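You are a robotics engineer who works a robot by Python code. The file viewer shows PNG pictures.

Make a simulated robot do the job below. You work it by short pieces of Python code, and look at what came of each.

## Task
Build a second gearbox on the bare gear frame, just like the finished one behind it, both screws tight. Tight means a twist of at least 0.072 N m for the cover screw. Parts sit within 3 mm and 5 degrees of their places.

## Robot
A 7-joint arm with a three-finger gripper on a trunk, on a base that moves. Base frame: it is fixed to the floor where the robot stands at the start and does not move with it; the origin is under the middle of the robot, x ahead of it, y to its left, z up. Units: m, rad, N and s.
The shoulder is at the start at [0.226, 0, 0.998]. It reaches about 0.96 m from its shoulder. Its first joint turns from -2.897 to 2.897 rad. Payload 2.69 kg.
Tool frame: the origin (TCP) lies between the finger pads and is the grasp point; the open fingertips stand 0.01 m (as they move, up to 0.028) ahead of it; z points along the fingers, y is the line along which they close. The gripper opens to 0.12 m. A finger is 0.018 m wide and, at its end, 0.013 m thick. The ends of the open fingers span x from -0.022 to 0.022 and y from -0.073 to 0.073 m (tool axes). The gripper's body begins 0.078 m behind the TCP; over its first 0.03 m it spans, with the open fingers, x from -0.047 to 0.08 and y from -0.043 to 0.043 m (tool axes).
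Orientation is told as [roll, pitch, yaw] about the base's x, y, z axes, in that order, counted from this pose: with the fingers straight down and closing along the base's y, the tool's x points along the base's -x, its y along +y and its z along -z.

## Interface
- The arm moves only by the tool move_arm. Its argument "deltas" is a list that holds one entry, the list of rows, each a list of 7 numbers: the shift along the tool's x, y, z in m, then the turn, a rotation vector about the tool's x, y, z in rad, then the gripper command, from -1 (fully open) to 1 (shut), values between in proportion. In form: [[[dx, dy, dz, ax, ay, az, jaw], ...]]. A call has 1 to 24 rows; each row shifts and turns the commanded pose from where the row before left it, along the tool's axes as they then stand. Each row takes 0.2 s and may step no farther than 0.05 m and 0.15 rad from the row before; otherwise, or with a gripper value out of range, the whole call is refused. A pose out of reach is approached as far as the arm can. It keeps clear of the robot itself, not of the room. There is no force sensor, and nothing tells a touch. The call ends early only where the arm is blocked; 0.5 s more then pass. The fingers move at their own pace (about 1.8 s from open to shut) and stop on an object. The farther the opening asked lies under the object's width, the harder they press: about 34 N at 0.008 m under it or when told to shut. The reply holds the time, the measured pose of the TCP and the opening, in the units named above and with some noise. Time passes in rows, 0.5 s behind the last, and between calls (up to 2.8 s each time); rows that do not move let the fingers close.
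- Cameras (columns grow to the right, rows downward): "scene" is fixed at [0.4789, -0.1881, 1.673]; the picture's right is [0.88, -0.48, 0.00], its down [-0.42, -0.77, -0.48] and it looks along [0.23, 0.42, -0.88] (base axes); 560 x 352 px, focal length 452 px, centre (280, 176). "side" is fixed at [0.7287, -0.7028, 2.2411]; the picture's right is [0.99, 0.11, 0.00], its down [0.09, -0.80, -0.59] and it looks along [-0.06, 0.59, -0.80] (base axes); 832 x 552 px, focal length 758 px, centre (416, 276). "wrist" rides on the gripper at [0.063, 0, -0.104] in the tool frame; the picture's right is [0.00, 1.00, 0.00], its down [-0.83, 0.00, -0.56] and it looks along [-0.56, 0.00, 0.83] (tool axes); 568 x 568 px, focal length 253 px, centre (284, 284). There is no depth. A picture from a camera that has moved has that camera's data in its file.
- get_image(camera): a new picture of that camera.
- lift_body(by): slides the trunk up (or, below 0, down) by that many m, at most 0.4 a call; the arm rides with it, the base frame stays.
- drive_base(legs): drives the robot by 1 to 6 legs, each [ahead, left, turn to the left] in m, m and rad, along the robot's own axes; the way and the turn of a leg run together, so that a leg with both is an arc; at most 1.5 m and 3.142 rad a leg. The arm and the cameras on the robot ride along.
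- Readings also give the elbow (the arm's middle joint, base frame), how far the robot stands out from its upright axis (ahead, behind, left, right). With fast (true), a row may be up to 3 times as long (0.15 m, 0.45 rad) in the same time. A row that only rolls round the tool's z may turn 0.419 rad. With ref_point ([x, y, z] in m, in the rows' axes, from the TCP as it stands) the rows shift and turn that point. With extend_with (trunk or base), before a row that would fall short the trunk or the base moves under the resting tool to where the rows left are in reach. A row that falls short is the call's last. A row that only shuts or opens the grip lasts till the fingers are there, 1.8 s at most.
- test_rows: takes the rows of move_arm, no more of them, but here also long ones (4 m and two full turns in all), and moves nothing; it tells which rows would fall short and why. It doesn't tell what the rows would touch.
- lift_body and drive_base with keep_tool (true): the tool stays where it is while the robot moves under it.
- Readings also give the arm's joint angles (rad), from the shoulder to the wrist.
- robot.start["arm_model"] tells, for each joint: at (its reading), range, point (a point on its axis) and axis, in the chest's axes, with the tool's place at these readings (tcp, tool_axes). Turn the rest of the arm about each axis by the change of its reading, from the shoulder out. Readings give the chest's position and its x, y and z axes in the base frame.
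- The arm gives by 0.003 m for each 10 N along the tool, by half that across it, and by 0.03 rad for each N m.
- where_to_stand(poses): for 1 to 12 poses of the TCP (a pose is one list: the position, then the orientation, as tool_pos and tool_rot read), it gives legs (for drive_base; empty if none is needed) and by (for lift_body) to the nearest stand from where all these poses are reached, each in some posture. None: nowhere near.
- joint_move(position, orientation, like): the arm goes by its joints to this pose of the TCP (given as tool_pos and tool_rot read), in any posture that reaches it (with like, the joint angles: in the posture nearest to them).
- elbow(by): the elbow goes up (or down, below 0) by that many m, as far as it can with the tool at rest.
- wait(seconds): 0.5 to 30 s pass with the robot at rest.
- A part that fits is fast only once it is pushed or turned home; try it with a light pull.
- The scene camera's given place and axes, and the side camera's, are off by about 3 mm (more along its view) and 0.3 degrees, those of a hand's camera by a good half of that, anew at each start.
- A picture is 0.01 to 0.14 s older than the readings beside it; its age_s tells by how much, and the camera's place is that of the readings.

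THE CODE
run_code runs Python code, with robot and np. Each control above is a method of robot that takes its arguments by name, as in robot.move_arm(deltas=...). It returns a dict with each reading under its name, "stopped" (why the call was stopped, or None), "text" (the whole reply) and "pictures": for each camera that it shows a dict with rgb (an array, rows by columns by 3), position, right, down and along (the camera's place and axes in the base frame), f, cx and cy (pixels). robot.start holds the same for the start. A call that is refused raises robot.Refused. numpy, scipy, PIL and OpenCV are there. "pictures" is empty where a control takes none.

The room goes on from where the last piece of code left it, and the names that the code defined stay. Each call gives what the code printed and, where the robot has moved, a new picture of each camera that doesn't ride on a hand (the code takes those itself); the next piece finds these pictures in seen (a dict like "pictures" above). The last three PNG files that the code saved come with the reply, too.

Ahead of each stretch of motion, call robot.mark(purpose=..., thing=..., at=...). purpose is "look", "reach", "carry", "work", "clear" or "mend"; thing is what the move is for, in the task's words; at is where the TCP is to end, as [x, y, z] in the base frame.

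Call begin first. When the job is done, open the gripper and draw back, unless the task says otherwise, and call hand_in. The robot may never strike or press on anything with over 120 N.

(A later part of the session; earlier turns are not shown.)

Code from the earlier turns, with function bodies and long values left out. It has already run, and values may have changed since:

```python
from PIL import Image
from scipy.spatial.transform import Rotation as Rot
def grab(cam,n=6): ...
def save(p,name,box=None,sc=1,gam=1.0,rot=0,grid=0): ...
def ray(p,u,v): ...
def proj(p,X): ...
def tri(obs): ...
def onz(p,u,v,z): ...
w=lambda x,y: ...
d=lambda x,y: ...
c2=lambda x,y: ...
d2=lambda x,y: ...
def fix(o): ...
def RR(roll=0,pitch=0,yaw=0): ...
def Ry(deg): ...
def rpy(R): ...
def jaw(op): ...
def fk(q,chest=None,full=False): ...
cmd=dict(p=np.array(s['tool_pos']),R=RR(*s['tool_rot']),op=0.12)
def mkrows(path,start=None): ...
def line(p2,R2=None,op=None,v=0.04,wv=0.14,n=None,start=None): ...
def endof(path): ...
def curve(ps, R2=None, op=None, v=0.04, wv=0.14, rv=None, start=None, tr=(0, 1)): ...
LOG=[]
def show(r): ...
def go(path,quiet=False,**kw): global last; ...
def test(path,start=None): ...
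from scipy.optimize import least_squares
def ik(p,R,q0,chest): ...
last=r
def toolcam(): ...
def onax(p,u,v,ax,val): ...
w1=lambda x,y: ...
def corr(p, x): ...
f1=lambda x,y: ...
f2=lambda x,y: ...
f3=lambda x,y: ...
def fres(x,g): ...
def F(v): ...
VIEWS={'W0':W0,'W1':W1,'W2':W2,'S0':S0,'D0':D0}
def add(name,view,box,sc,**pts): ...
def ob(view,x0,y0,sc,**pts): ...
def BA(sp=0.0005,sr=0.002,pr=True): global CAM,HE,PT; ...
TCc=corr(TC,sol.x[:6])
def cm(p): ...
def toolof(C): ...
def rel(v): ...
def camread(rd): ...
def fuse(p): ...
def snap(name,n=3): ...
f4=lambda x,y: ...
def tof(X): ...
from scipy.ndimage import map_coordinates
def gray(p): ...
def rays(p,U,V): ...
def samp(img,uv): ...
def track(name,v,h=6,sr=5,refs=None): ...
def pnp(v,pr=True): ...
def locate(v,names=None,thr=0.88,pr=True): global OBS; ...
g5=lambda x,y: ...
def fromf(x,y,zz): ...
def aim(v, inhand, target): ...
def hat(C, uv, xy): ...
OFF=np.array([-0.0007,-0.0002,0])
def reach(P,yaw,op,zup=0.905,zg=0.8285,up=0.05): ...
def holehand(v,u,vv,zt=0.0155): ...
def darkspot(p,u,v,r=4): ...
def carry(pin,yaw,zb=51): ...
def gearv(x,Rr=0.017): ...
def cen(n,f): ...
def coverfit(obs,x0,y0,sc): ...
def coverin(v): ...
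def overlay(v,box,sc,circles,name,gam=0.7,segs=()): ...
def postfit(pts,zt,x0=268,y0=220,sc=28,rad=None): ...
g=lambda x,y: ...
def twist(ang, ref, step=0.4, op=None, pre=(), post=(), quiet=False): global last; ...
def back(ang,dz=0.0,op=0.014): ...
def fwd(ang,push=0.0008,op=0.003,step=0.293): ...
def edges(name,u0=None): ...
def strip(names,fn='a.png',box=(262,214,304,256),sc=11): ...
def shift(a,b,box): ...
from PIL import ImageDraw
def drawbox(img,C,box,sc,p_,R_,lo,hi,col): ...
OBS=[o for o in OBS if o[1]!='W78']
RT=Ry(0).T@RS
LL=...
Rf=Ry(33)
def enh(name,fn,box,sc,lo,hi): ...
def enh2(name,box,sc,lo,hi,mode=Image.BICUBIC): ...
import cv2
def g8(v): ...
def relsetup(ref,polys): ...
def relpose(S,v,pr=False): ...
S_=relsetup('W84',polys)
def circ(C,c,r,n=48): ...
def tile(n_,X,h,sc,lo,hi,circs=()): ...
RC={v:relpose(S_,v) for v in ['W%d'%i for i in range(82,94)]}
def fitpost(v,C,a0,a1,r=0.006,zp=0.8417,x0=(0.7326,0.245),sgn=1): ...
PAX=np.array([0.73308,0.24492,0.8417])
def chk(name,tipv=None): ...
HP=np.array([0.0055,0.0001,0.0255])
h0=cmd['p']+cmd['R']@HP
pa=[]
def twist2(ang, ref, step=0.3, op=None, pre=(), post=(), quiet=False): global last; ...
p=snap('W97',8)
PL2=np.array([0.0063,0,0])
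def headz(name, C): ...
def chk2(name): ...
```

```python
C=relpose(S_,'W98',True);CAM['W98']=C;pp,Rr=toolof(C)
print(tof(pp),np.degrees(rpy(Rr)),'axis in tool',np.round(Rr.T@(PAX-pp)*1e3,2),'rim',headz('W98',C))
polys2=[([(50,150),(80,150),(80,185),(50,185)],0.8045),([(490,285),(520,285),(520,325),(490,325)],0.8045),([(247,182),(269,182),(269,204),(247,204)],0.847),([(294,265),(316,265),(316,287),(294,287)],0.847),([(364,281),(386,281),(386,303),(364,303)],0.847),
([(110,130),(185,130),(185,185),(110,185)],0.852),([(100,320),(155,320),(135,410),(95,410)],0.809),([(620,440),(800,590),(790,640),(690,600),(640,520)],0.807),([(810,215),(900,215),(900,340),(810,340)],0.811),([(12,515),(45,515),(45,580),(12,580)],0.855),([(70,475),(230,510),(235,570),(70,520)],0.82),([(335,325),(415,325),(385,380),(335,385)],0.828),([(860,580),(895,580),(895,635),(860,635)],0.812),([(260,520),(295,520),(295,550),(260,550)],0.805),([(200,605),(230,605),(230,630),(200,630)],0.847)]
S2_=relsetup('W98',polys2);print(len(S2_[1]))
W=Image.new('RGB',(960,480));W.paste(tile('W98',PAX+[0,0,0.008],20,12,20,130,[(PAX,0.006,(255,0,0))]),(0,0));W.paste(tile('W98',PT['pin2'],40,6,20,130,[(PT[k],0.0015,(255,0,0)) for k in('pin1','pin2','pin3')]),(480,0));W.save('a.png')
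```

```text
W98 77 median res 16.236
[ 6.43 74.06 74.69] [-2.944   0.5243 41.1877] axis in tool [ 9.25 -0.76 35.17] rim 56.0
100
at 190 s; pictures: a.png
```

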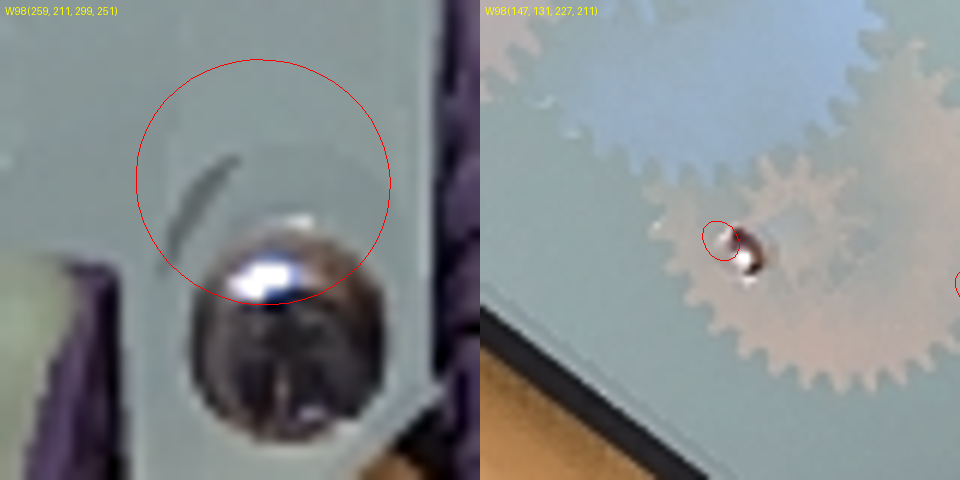

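```python
def relpose(S,v,pr=False):
    ref,P2,P3=S
    guess=np.float32(proj(CAM[v],P3)-.5)
    q,st,er=cv2.calcOpticalFlowPyrLK(g8(ref),g8(v),P2[:,None],guess[:,None].copy(),winSize=(13,13),maxLevel=1,criteria=(3,50,0.001),flags=cv2.OPTFLOW_USE_INITIAL_FLOW)
    ok=st[:,0]>0;uv=q[ok,0]+.5;X=P3[ok]
    p0_,R0_=toolof(CAM[v])
    def cam(x):
        R_=Rot.from_rotvec(x[3:]).as_matrix()@R0_;p_=p0_+x[:3];C=dict(CAM[ref]);C['position']=p_+R_@TCc['position']
        for k in('right','down','along'): C[k]=R_@TCc[k]
        return C
    so=least_squares(lambda x:(proj(cam(x),X)-uv).ravel()/0.5,np.zeros(6),x_scale=1e-3,loss='soft_l1')
    so=least_squares(lambda x:(proj(cam(x),X)-uv).ravel()/0.15,so.x,x_scale=1e-3,loss='cauchy')
    e=np.linalg.norm(proj(cam(so.x),X)-uv,axis=1)
    if pr: print(v,len(X),'median res',np.median(e).round(3))
    return cam(so.x)
CAM['W98']=corr(VIEWS['W98'],HE)
C=relpose(S_,'W98',True);CAM['W98']=C;pp,Rr=toolof(C)
print(tof(pp),np.degrees(rpy(Rr)),'axis in tool',np.round(Rr.T@(PAX-pp)*1e3,2),'rim',headz('W98',C))
S2_=relsetup('W98',polys2)
W=Image.new('RGB',(960,480));W.paste(tile('W98',PAX+[0,0,0.008],20,12,20,130,[(PAX,0.006,(255,0,0))]),(0,0));W.paste(tile('W98',PT['pin2'],40,6,20,130,[(PT[k],0.0015,(255,0,0)) for k in('pin1','pin2','pin3')]),(480,0));W.save('a.png')
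```

```text
W98 77 median res 2.285
[ 4.98 70.86 74.  ] [-0.1632  0.797  44.9535] axis in tool [ 6.02 -0.45 34.39] rim 50.95
at 190 s; pictures: a.png
```

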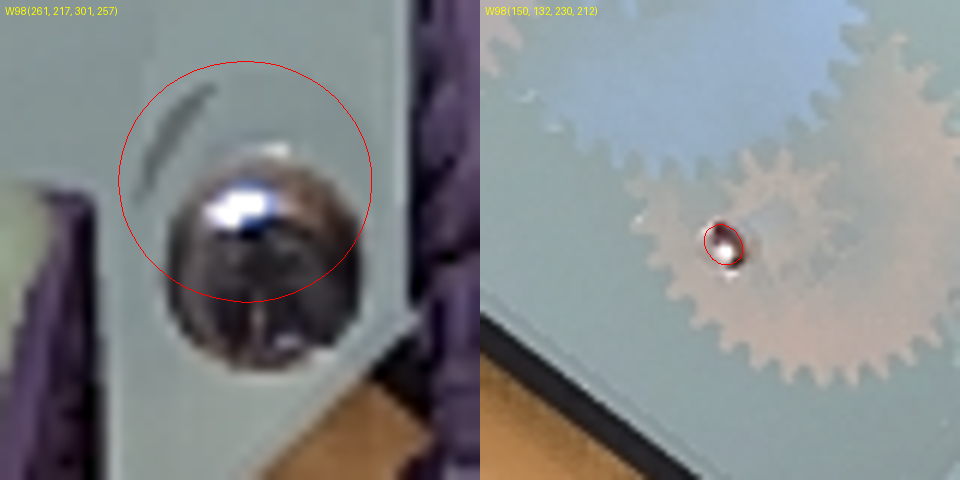

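```python
CAM['W98']=corr(VIEWS['W98'],HE)
OBS=[o for o in OBS if o[1]!='W98']
PT['pax']=PAX.copy();PT['paxe']=PAX+cmd['R'][:,0]*0.006
OBS+= [('paxe','W98',283.1,223.0),('pin2','W98',150+243/6,132+243/6)]
pnp('W98');C=CAM['W98'];pp,Rr=toolof(C);print(tof(pp),'axis in tool',np.round(Rr.T@(PAX-pp)*1e3,2),'rim',headz('W98',C))
S2_=relsetup('W98',polys2)
def chk2(name):
    snap(name,8);C=relpose(S2_,name,True);CAM[name]=C;pp,Rr=toolof(C)
    print('  ',name,'TCP',tof(pp),'axis in tool',np.round(Rr.T@(PAX-pp)*1e3,2),'head rim z',headz(name,C))
def stroke(push=0.0005,lift=0.0,pre=()):
    twist2(5.5,PL2,0.31,op=0.003,pre=list(pre)+[((0,0,0),0.003)]+([((0,0,push),0.003)] if push else []))
def unwind(lift=0.0):
    twist2(-5.5,PL2,0.31,op=0.014,pre=[((0,0,0),0.014)]+([((0,0,-lift),0.014)] if lift else []),post=[((0,0,lift),0.014)] if lift else [])
names=['W98'];NW=99
for k_ in range(3):
    stroke(0.0004);unwind()
    n_='W%d'%NW;NW+=1;chk2(n_);names.append(n_)
strip(names);print(cmd['p'])
```

```text
W98 n 2 [-0.2  0.5  2.6 -0.   0.4 -1.5] {'paxe': 0.3, 'pin2': 0.26}
[ 5.73 70.11 71.66] axis in tool [ 6.62  0.49 31.94] rim 49.42
t 194.5 pos [0.7324 0.2515 0.8731] rot [-0.11 -0.17 89.73] op 0.0089 stop None
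  err mm [-0.8  0.9 -1.2] deg [ 0.17 -0.12 -0.18] q [0.983, 1.913, -1.45, 2.115, -1.218, 1.491, 2.717] chest [0.235, 0.1983, 1.0003]
t 199.2 pos [0.7373 0.2483 0.8733] rot [-0.11 -0.06 45.38] op 0.0137 stop None
  err mm [-0.4 -0.4 -1. ] deg [-0.04 -0.12  0.35] q [0.932, 1.681, -1.316, 2.094, -1.346, 1.733, -2.737] chest [0.2351, 0.198, 0.9949]
W99 100 median res 0.208
   W99 TCP [ 5.69 70.04 71.26] axis in tool [ 6.52  0.56 31.55] head rim z 48.88
t 204.0 pos [0.7337 0.2505 0.8727] rot [-0.17  0.06 89.67] op 0.009 stop None
  err mm [ 0.5 -0.1 -1.2] deg [-0.06 -0.17 -0.24] q [0.986, 1.957, -1.466, 2.114, -1.19, 1.459, 2.704] chest [0.2359, 0.1974, 0.9967]
t 208.9 pos [0.7359 0.2499 0.8733] rot [ 0.29 -0.11 45.03] op 0.0137 stop None
  err mm [-1.8  1.2 -0.6] deg [0.28 0.12 0.  ] q [0.927, 1.651, -1.304, 2.096, -1.361, 1.756, -2.726] chest [0.2361, 0.1964, 0.9965]
W100 100 median res 0.208
   W100 TCP [ 5.19 70.43 71.03] axis in tool [ 6.48 -0.21 31.3 ] head rim z 48.12
t 213.9 pos [0.7328 0.2508 0.8728] rot [ 0.11  0.06 90.13] op 0.009 stop None
  err mm [-0.4  0.2 -0.7] deg [-0.06  0.11  0.22] q [0.977, 1.911, -1.45, 2.112, -1.218, 1.497, 2.712] chest [0.2353, 0.1973, 0.9991]
t 218.5 pos [0.7369 0.2498 0.8727] rot [ 0.11 -0.06 44.92] op 0.0137 stop None
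  err mm [-0.8  1.1 -0.8] deg [ 0.12  0.04 -0.11] q [0.934, 1.67, -1.325, 2.101, -1.356, 1.728, -2.728] chest [0.2357, 0.1982, 1.0001]
W101 100 median res 0.246
   W101 TCP [ 4.73 70.85 70.6 ] axis in tool [ 6.41 -0.76 30.88] head rim z 46.96
[0.7377 0.2487 0.8735]
at 218 s; pictures: scene, side, a.png
```

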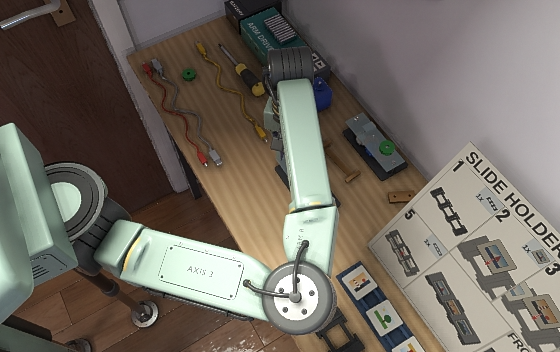

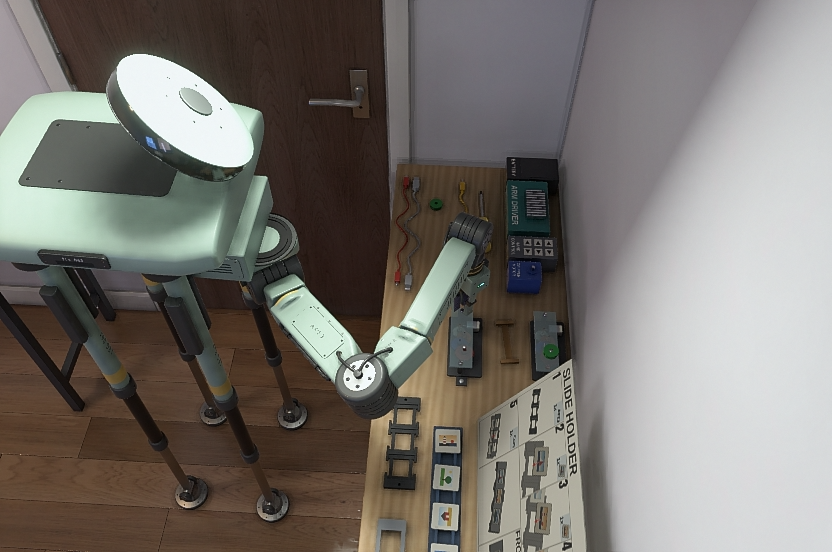

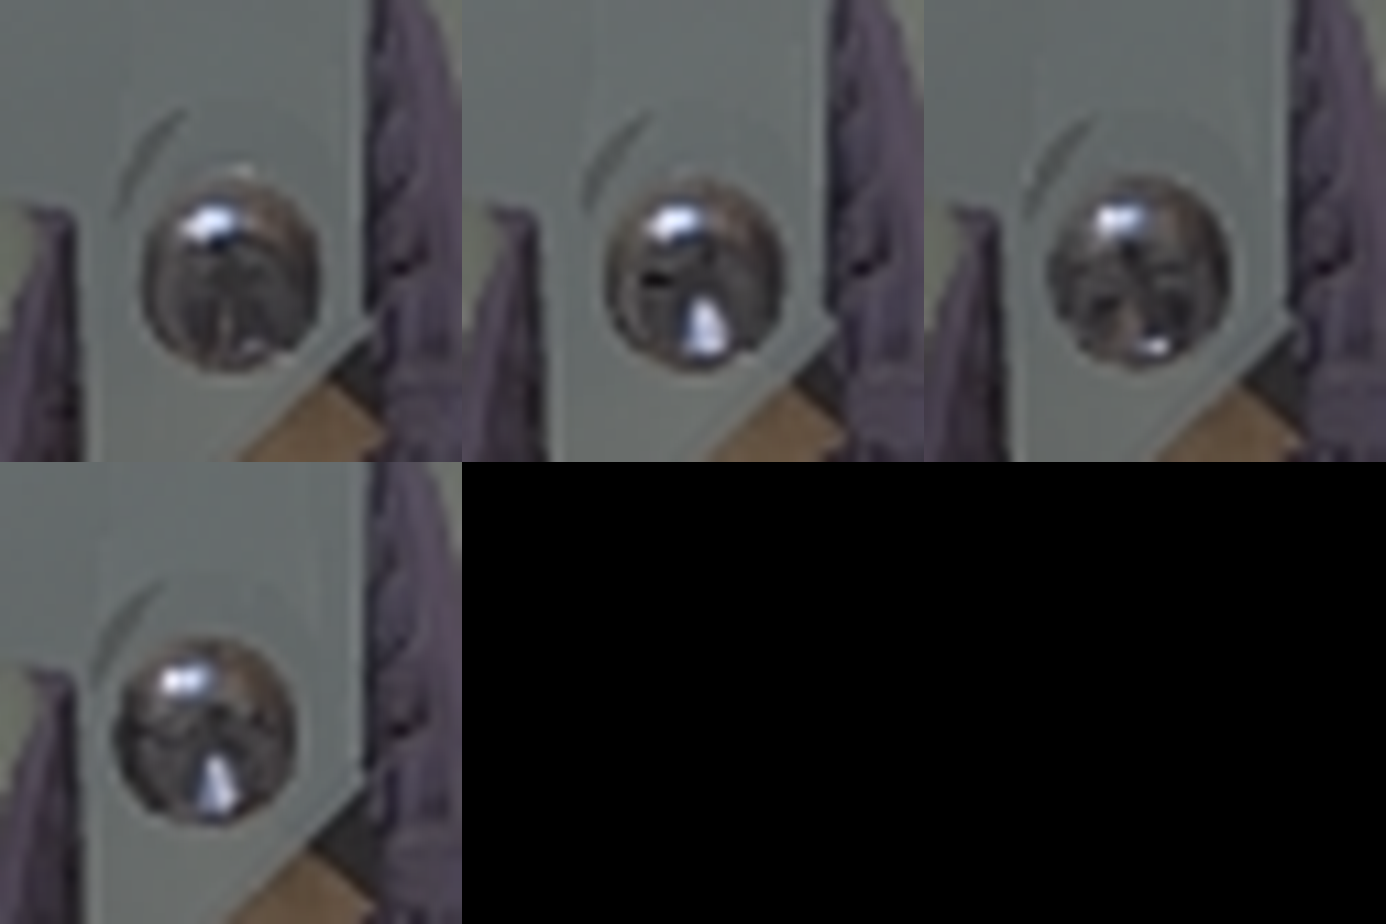

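```python
stroke(0.0005,pre=[((0,0,0.0005),0.014)])
snap('F1',8)
twist2(-5.5,PL2,0.31,op=0.014,pre=[((0,0,0),0.014),((0,0,-0.002),0.014)],post=[((0,0,0.0025),0.014)])
n_='W%d'%NW;NW+=1;chk2(n_);names.append(n_)
strip(names+['F1']);print(cmd['p'])
```

```text
t 223.6 pos [0.7323 0.2506 0.8735] rot [-0.23  0.29 89.95] op 0.0088 stop None
  err mm [-0.9  0.   1. ] deg [-0.29 -0.23  0.05] q [0.979, 1.936, -1.464, 2.115, -1.208, 1.473, 2.71] chest [0.2347, 0.1983, 0.9985]
t 228.5 pos [0.7362 0.2499 0.8726] rot [ 0.11  0.23 45.26] op 0.0138 stop None
  err mm [-1.5  1.2  0.6] deg [-0.08  0.24  0.23] q [0.93, 1.676, -1.326, 2.098, -1.353, 1.73, -2.731] chest [0.2345, 0.1972, 0.9981]
W102 100 median res 0.243
   W102 TCP [ 5.24 70.73 69.61] axis in tool [ 6.58 -0.27 29.91] head rim z 46.39
[0.7377 0.2487 0.872 ]
at 228 s; pictures: scene, side, a.png
```

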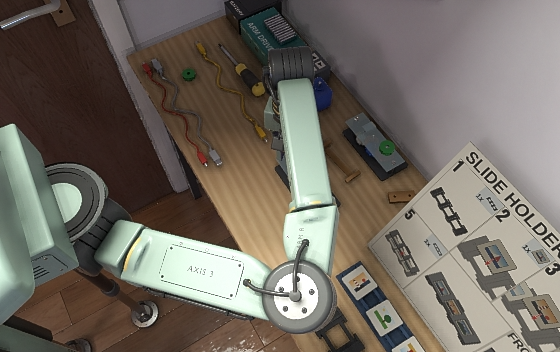

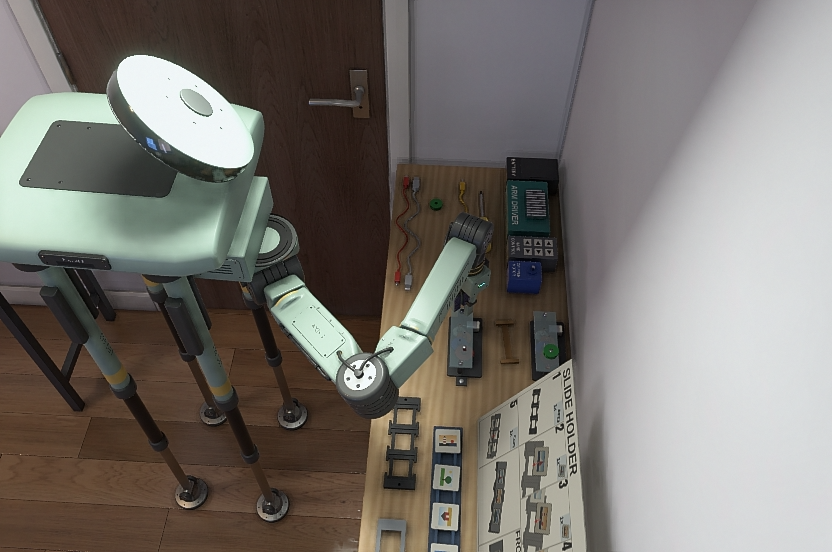

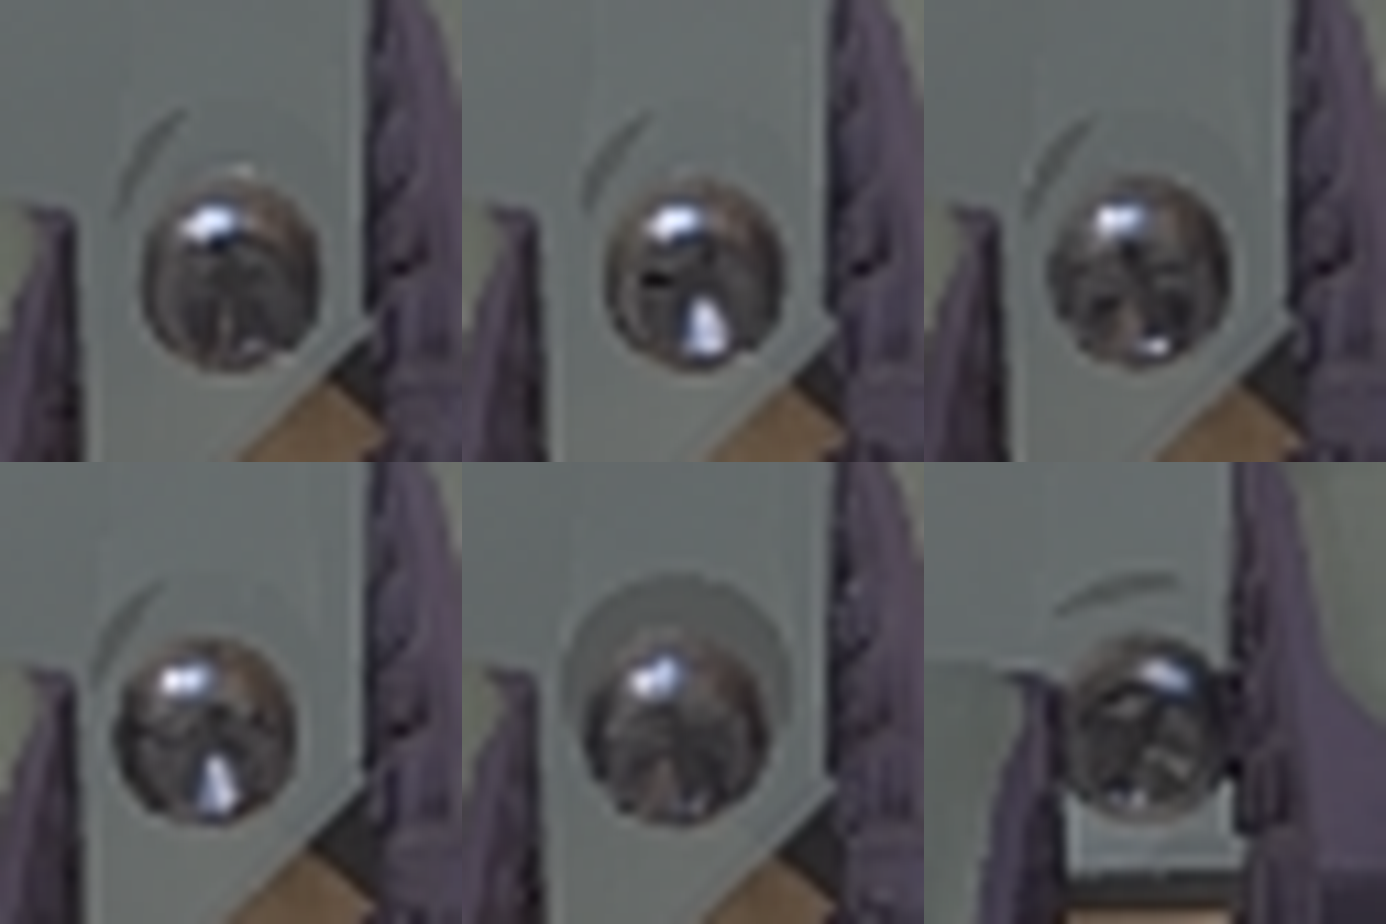

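```python
stroke(0.0003)
snap('F2',8)
twist2(-5.5,PL2,0.31,op=0.014,pre=[((0,0,0),0.014),((0,0,-0.0025),0.014)],post=[((0,0,0.0025),0.014)])
n_='W%d'%NW;NW+=1;chk2(n_);names.append(n_)
edges('W102');edges(n_)
strip(['W101','W102',n_,'F1','F2']);print(cmd['p'])
```

```text
t 233.4 pos [0.7319 0.2513 0.8707] rot [-0.17  0.   90.18] op 0.0091 stop None
  err mm [-1.3  0.7 -1. ] deg [ 0.   -0.17  0.28] q [0.981, 1.909, -1.45, 2.115, -1.222, 1.494, 2.714] chest [0.235, 0.1974, 0.9982]
t 238.1 pos [0.7374 0.2483 0.8717] rot [-0.06  0.17 45.21] op 0.0139 stop None
  err mm [-0.3 -0.4 -0. ] deg [-0.16  0.08  0.17] q [0.929, 1.66, -1.323, 2.1, -1.365, 1.74, -2.731] chest [0.2356, 0.1967, 1.0001]
W103 100 median res 0.243
   W103 TCP [ 5.54 70.44 69.54] axis in tool [ 6.62  0.14 29.84] head rim z 45.97
W102 post top edge 224.10 head low edge 247.16 diff 23.06
W103 post top edge 224.11 head low edge 246.83 diff 22.72
[0.7377 0.2487 0.8717]
at 238 s; pictures: scene, side, a.png
```

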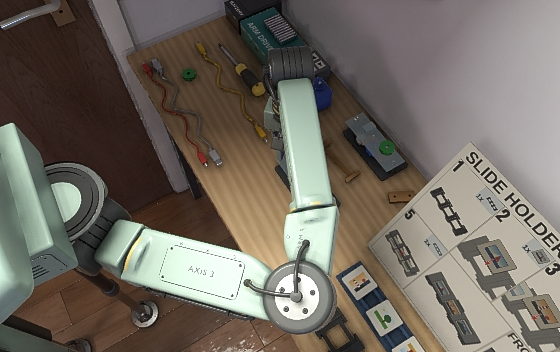

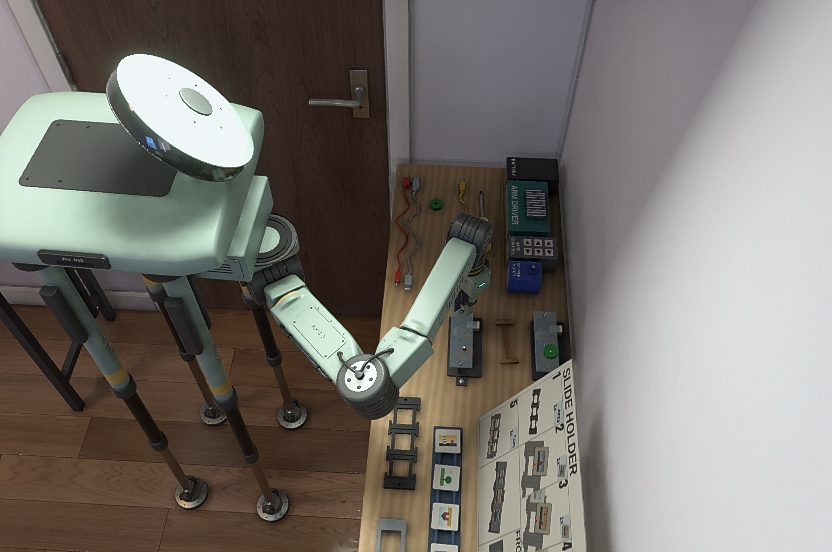

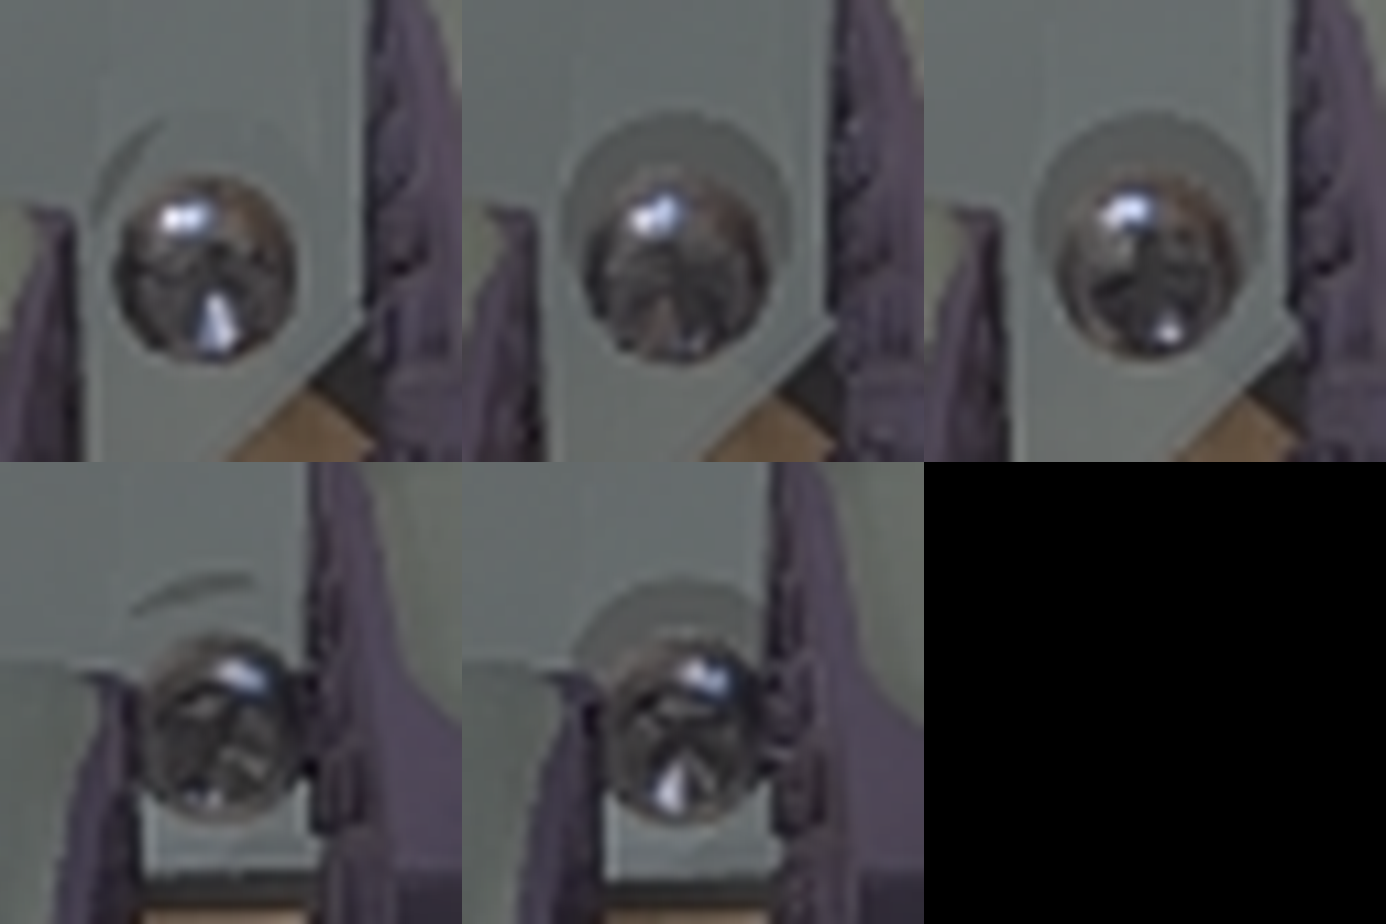

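```python
go([(cmd['p']+[0,0,-0.0004],cmd['R'],0.014),(cmd['p']+[0,0,-0.0004],cmd['R'],0.003)])
snap('F3',12);edges('F3')
twist2(2.356,PL2,0.3,op=0.003)
snap('F4',12);edges('F4')
W=Image.new('RGB',(1440,480))
for i,n_ in enumerate(['W103','F3','F4']): W.paste(enh2(n_,(270,226,294,250),20,10,130),(480*i,0))
W.save('a.png');save(VIEWS['F4'],'w.png',sc=1.6)
```

```text
t 238.9 pos [0.7371 0.2483 0.8713] rot [-0.06  0.17 45.21] op 0.0089 stop None
  err mm [-0.6 -0.4 -0. ] deg [-0.16  0.08  0.17] q [0.93, 1.66, -1.323, 2.1, -1.367, 1.738, -2.73] chest [0.2355, 0.1967, 1.0]
F3 post top edge 225.00 head low edge 247.50 diff 22.50
t 240.9 pos [0.7332 0.2378 0.8714] rot [  0.46   0.11 -89.78] op 0.0093 stop None
  err mm [-0.  -0.2  0.1] deg [ 0.12 -0.46  0.17] q [1.018, 1.902, -1.442, 2.124, -1.227, 1.499, -0.457] chest [0.2353, 0.1976, 0.9979]
F4 post top edge 222.08 head low edge 247.67 diff 25.59
at 241 s; pictures: scene, side, a.png, w.png
```

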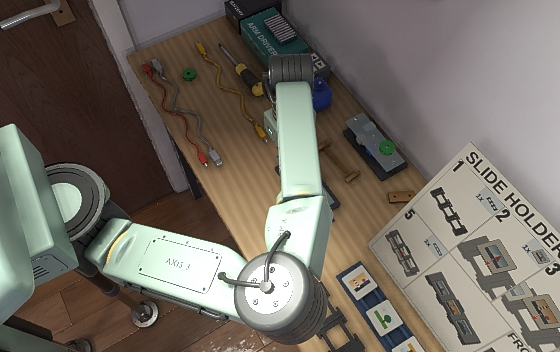

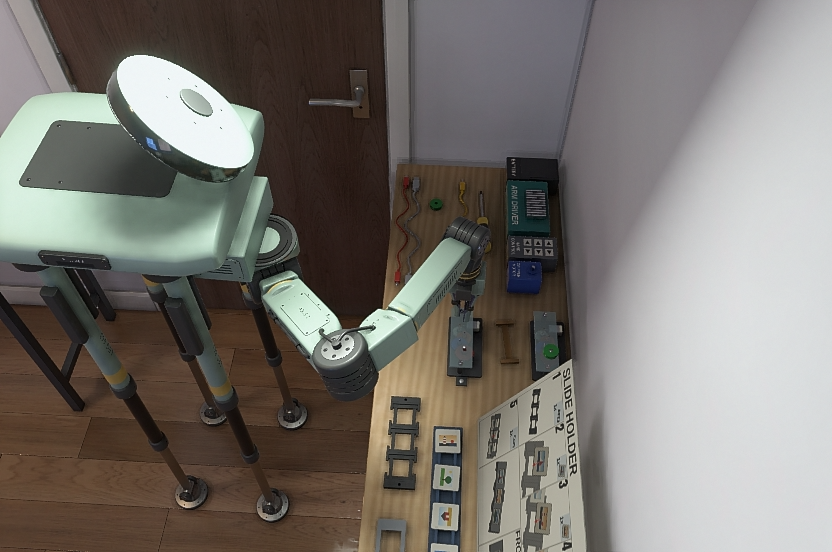

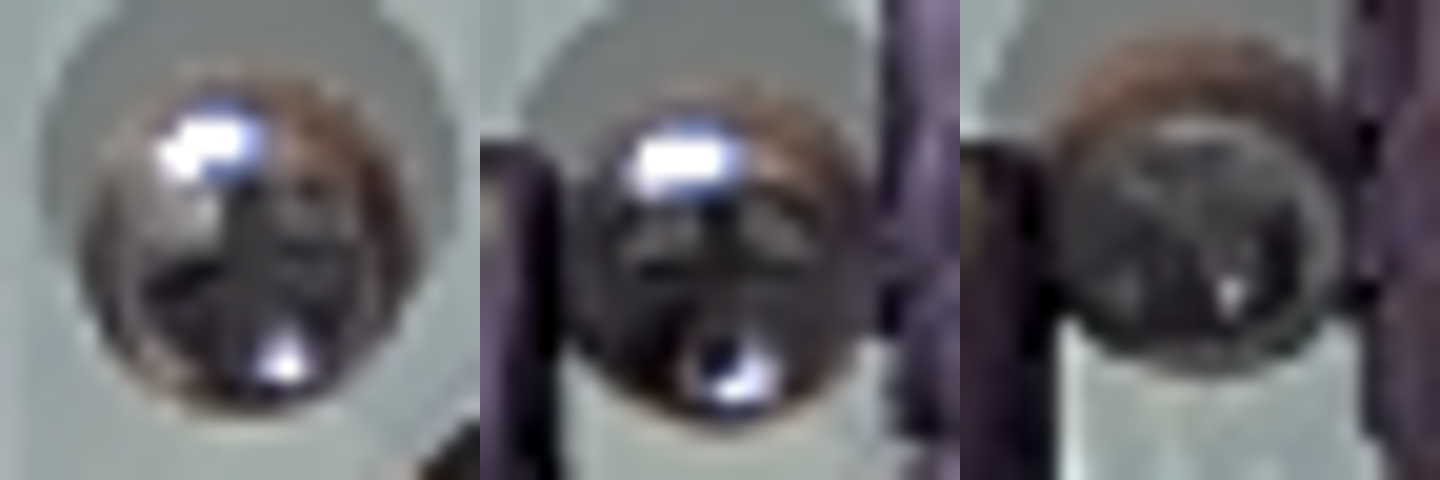

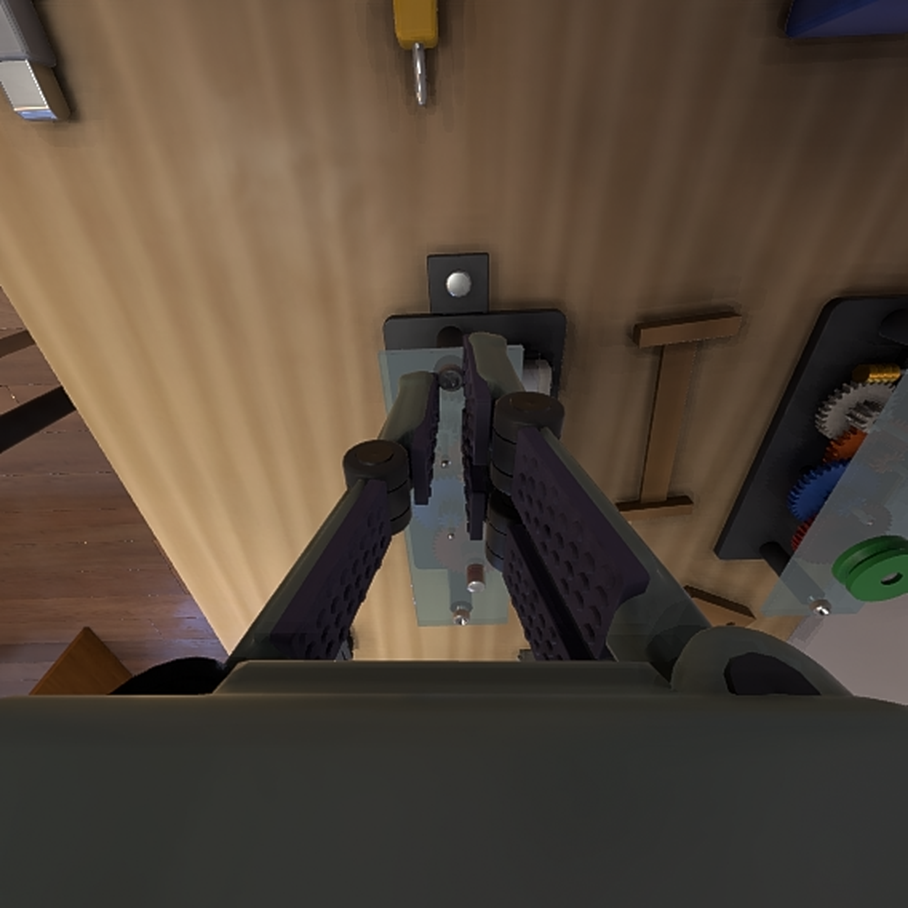

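```python
Rp=Ry(-90)
PU=np.array([0.6446,0.5875,0.831])-OFF*[1,1,0];print(OFF)
pa=[(cmd['p'].copy(),cmd['R'].copy(),0.014)]
pa+=line(cmd['p']+[0,0,0.012],op=0.046,start=endof(pa),n=1);a_=endof(pa)['p']
HU=PU+[0,0,0.024]
pb=curve([a_+[0,0.005,0.03],(PU[0],PU[1]-0.01,0.915),HU],Rp,0.046,start=endof(pa),v=0.035)
test(pa+pb)
robot.mark(purpose='clear',thing='second cover screw',at=[float(x) for x in a_])
go(pa,quiet=True)
snap('W104',8)
robot.mark(purpose='reach',thing='green pulley',at=[float(x) for x in PU])
go(pb)
p=snap('W105',10)
save(p,'w.png',sc=1.6);save(VIEWS['W104'],'a.png',box=(224,150,364,400),sc=4,gam=0.8)
pp,Rr=toolof(CAM['W105']);print(pp,proj(CAM['W105'],PT['pul']))
```

```text
[-0.0007 -0.0002  0.    ]
every row is in reach
t 244.8 pos [0.6451 0.5885 0.8529] rot [  0.06  -0.06 -89.9 ] op 0.0456 stop None
  err mm [-0.2  0.8 -2.1] deg [-0.06 -0.06  0.1 ] q [0.014, 1.838, -1.552, 1.782, -1.304, 1.532, 0.195] chest [0.2353, 0.1979, 0.9962]
[0.6452 0.5883 0.8537] [281.8519 241.7044]
at 245 s; pictures: scene, side, w.png, a.png
```

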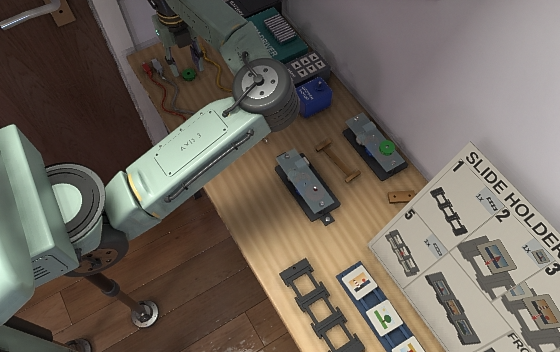

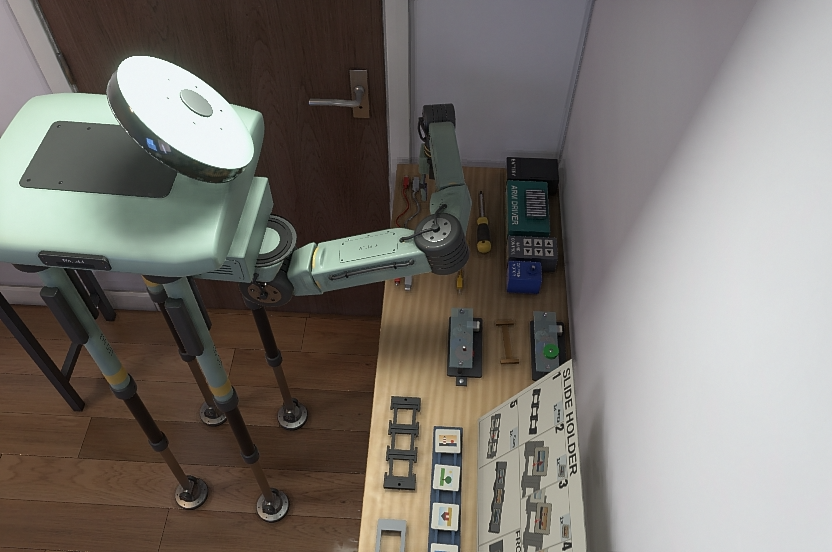

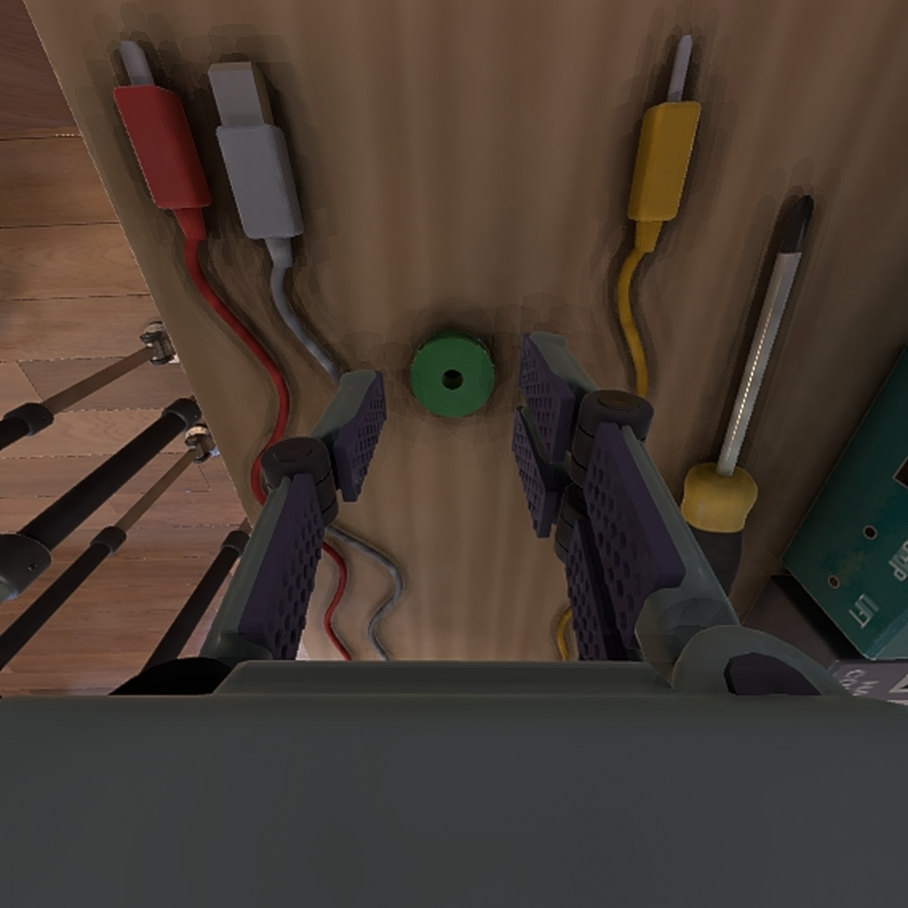

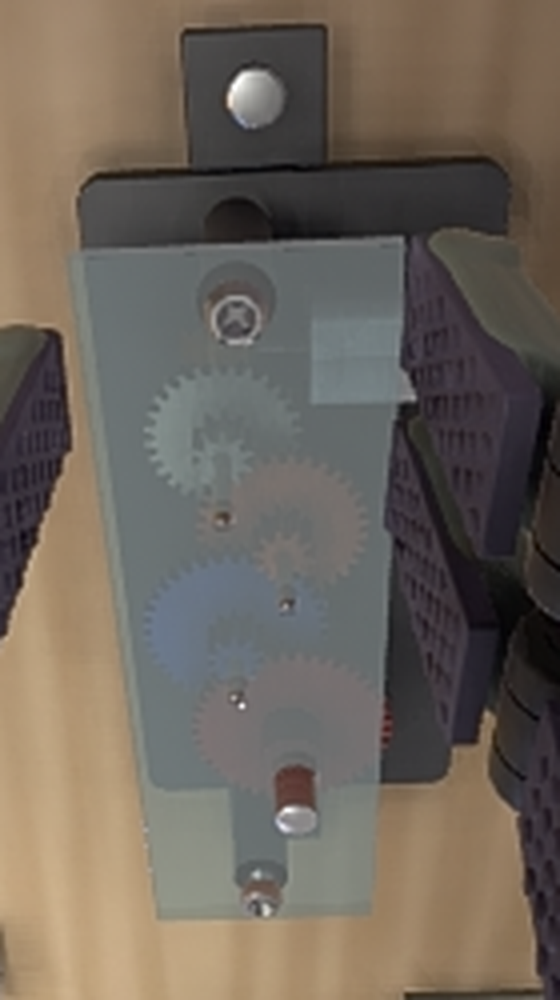

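```python
save(p,'a.png',box=(246,196,320,270),sc=13,gam=0.6)
# model pulley's size from the close views
for v,(u,v_) in {'W78':(370+710/6,180+524/6)}.items():
    C=CAM[v];c=onz(C,u,v_,0.858);print(c)
    for q in [(490,580),(945,440),(630,688),(790,335)]: print(np.linalg.norm(onz(C,370+q[0]/6,180+q[1]/6,0.858)-c).round(4))
W=tile('W78',PT['mp']+[0,0,-0.005],55,8,0,120,[(PT['mp'],0.016,(255,0,0)),(PT['mp'],0.004,(255,0,0)),(PT['mp']-[0,0,0.012],0.016,(255,255,0))]);W.save('b.png')
```

```text
[0.9267 0.156  0.858 ]
0.016
0.0159
0.0161
0.016
at 245 s; pictures: a.png, b.png
```

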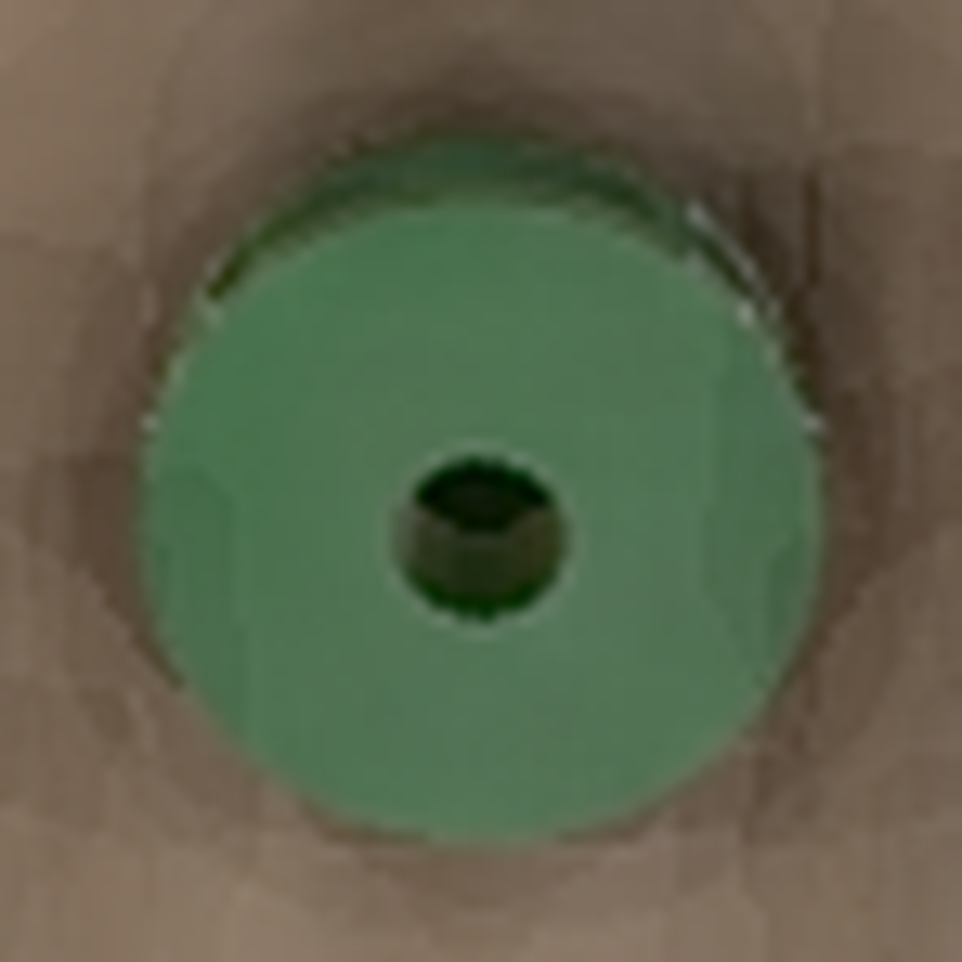

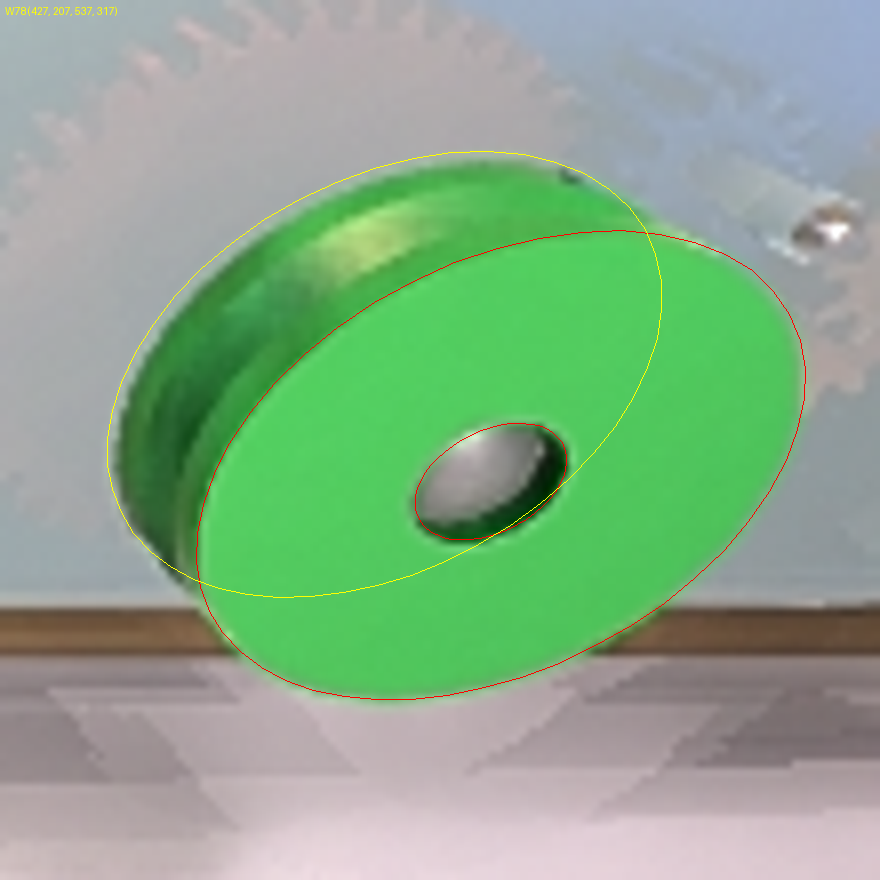

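```python
def fitpul(v,x0,angs,R=0.016,show_=None):
    a=VIEWS[v]['rgb'];G=(a[...,1]-0.5*(a[...,0]+a[...,2]))/(a.mean(2)+15);L=a.mean(2)
    def ring(c,r,t): return np.array(c)+r*np.c_[np.cos(t),np.sin(t),0*t]
    def edgepts(c,r,t,I,sg,w=0.0012):
        s=np.linspace(-w,w,25);out=[]
        for tt in t:
            q=proj(TCc,np.array(c)+np.outer(r+s,[np.cos(tt),np.sin(tt),0]))
            pr=map_coordinates(I,[q[:,1]-.5,q[:,0]-.5],order=3);d=np.clip(sg*np.diff(pr),0,None)**2
            if d.sum()>0: out.append(((q[1:]+q[:-1])/2*d[:,None]).sum(0)/d.sum())
        return np.array(out)
    c=np.array(x0,float)
    t1=np.radians(np.concatenate([np.linspace(a0,a1,max(3,int(abs(a1-a0)/5))) for a0,a1 in angs]));t2=np.radians(np.arange(0,360,15))
    for it in range(4):
        E1=edgepts(c,R,t1,G,-1);E2=edgepts(c,0.004,t2,L,1,0.001)
        def f(x):
            r1=[np.linalg.norm(onax(TCc,u,v_,2,x[2])[:2]-x[:2])-R for u,v_ in E1]
            r2=[np.linalg.norm(onax(TCc,u,v_,2,x[2])[:2]-x[:2])-x[3] for u,v_ in E2]
            return np.r_[r1,r2]*1e4
        so=least_squares(f,np.r_[c,0.004],x_scale=1e-3,loss='soft_l1');c=so.x[:3]
    print(v,'pulley top in tool',np.round(so.x*1e3,2),'rms mm',(np.std(f(so.x))/10).round(3))
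    if show_:
        uv=proj(TCc,c);bx=(int(uv[0])-45,int(uv[1])-45,int(uv[0])+45,int(uv[1])+45);im=enh2(v,bx,10,0,110);d_=ImageDraw.Draw(im)
        for r_ in(R,0.004): d_.line([tuple(q) for q in (proj(TCc,ring(c,r_,np.linspace(0,2*np.pi,60)))-bx[:2])*10],fill=(255,0,0))
        im.save(show_)
    return c
c=fitpul('W105',onax(TCc,283.0,237.3,2,0.040),[(90,270)],show_='a.png')
print(pp+Rr@c)
```

```text
W105 pulley top in tool [-0.33  0.44 41.86  4.02] rms mm 0.083
[0.6456 0.5879 0.8119]
at 245 s; pictures: a.png
```

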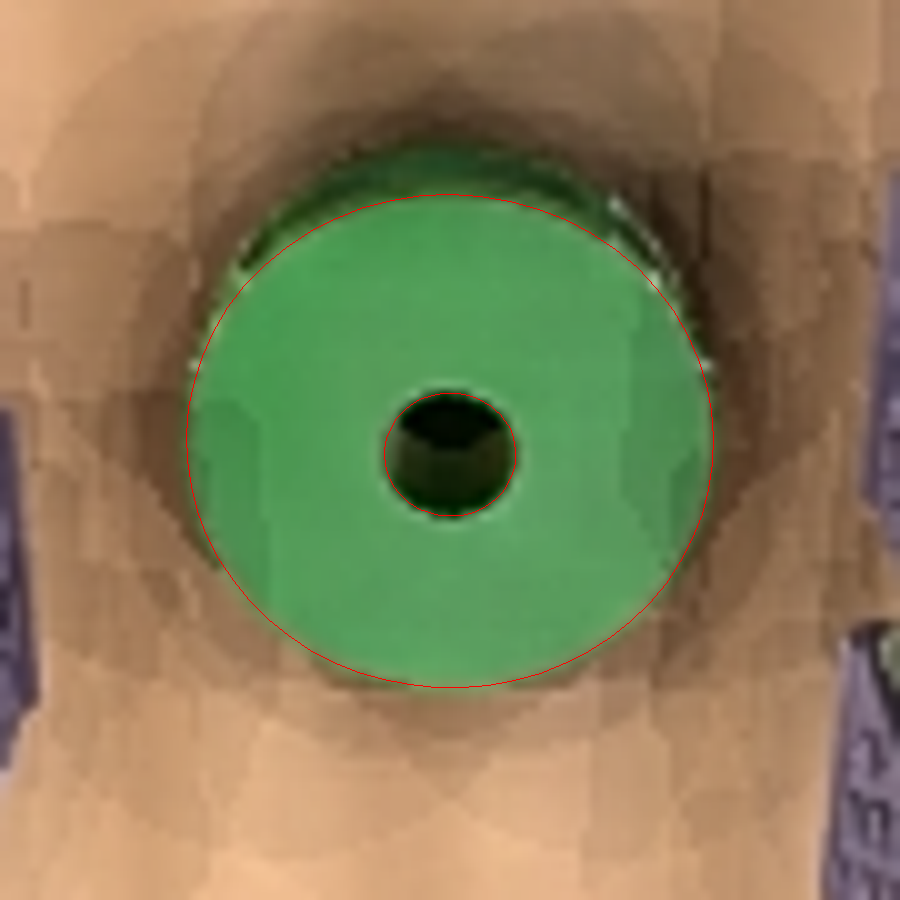

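```python
PG=cmd['p']+Rp@np.array([-0.0003,0.0,0.0233])
go([(PG+[0,0,0.010],Rp,0.044),(PG+[0,0,0.003],Rp,0.044),(PG,Rp,0.044),(PG,Rp,0.022)])
p=snap('W106',10)
c=fitpul('W106',[0,0,0.0185],[(135,225),(-40,40)],show_='a.png')
save(p,'w.png',sc=1.6)
```

```text
t 246.7 pos [0.6439 0.5863 0.8308] rot [  0.06  -0.06 -89.9 ] op 0.0309 stop None
  err mm [-1.4 -1.1 -0.9] deg [-0.06 -0.06  0.1 ] q [0.014, 1.813, -1.585, 1.805, -1.337, 1.503, 0.208] chest [0.2354, 0.198, 0.9962]
W106 pulley top in tool [ 0.5   0.48 20.16  4.08] rms mm 0.153
at 247 s; pictures: scene, side, a.png, w.png
```

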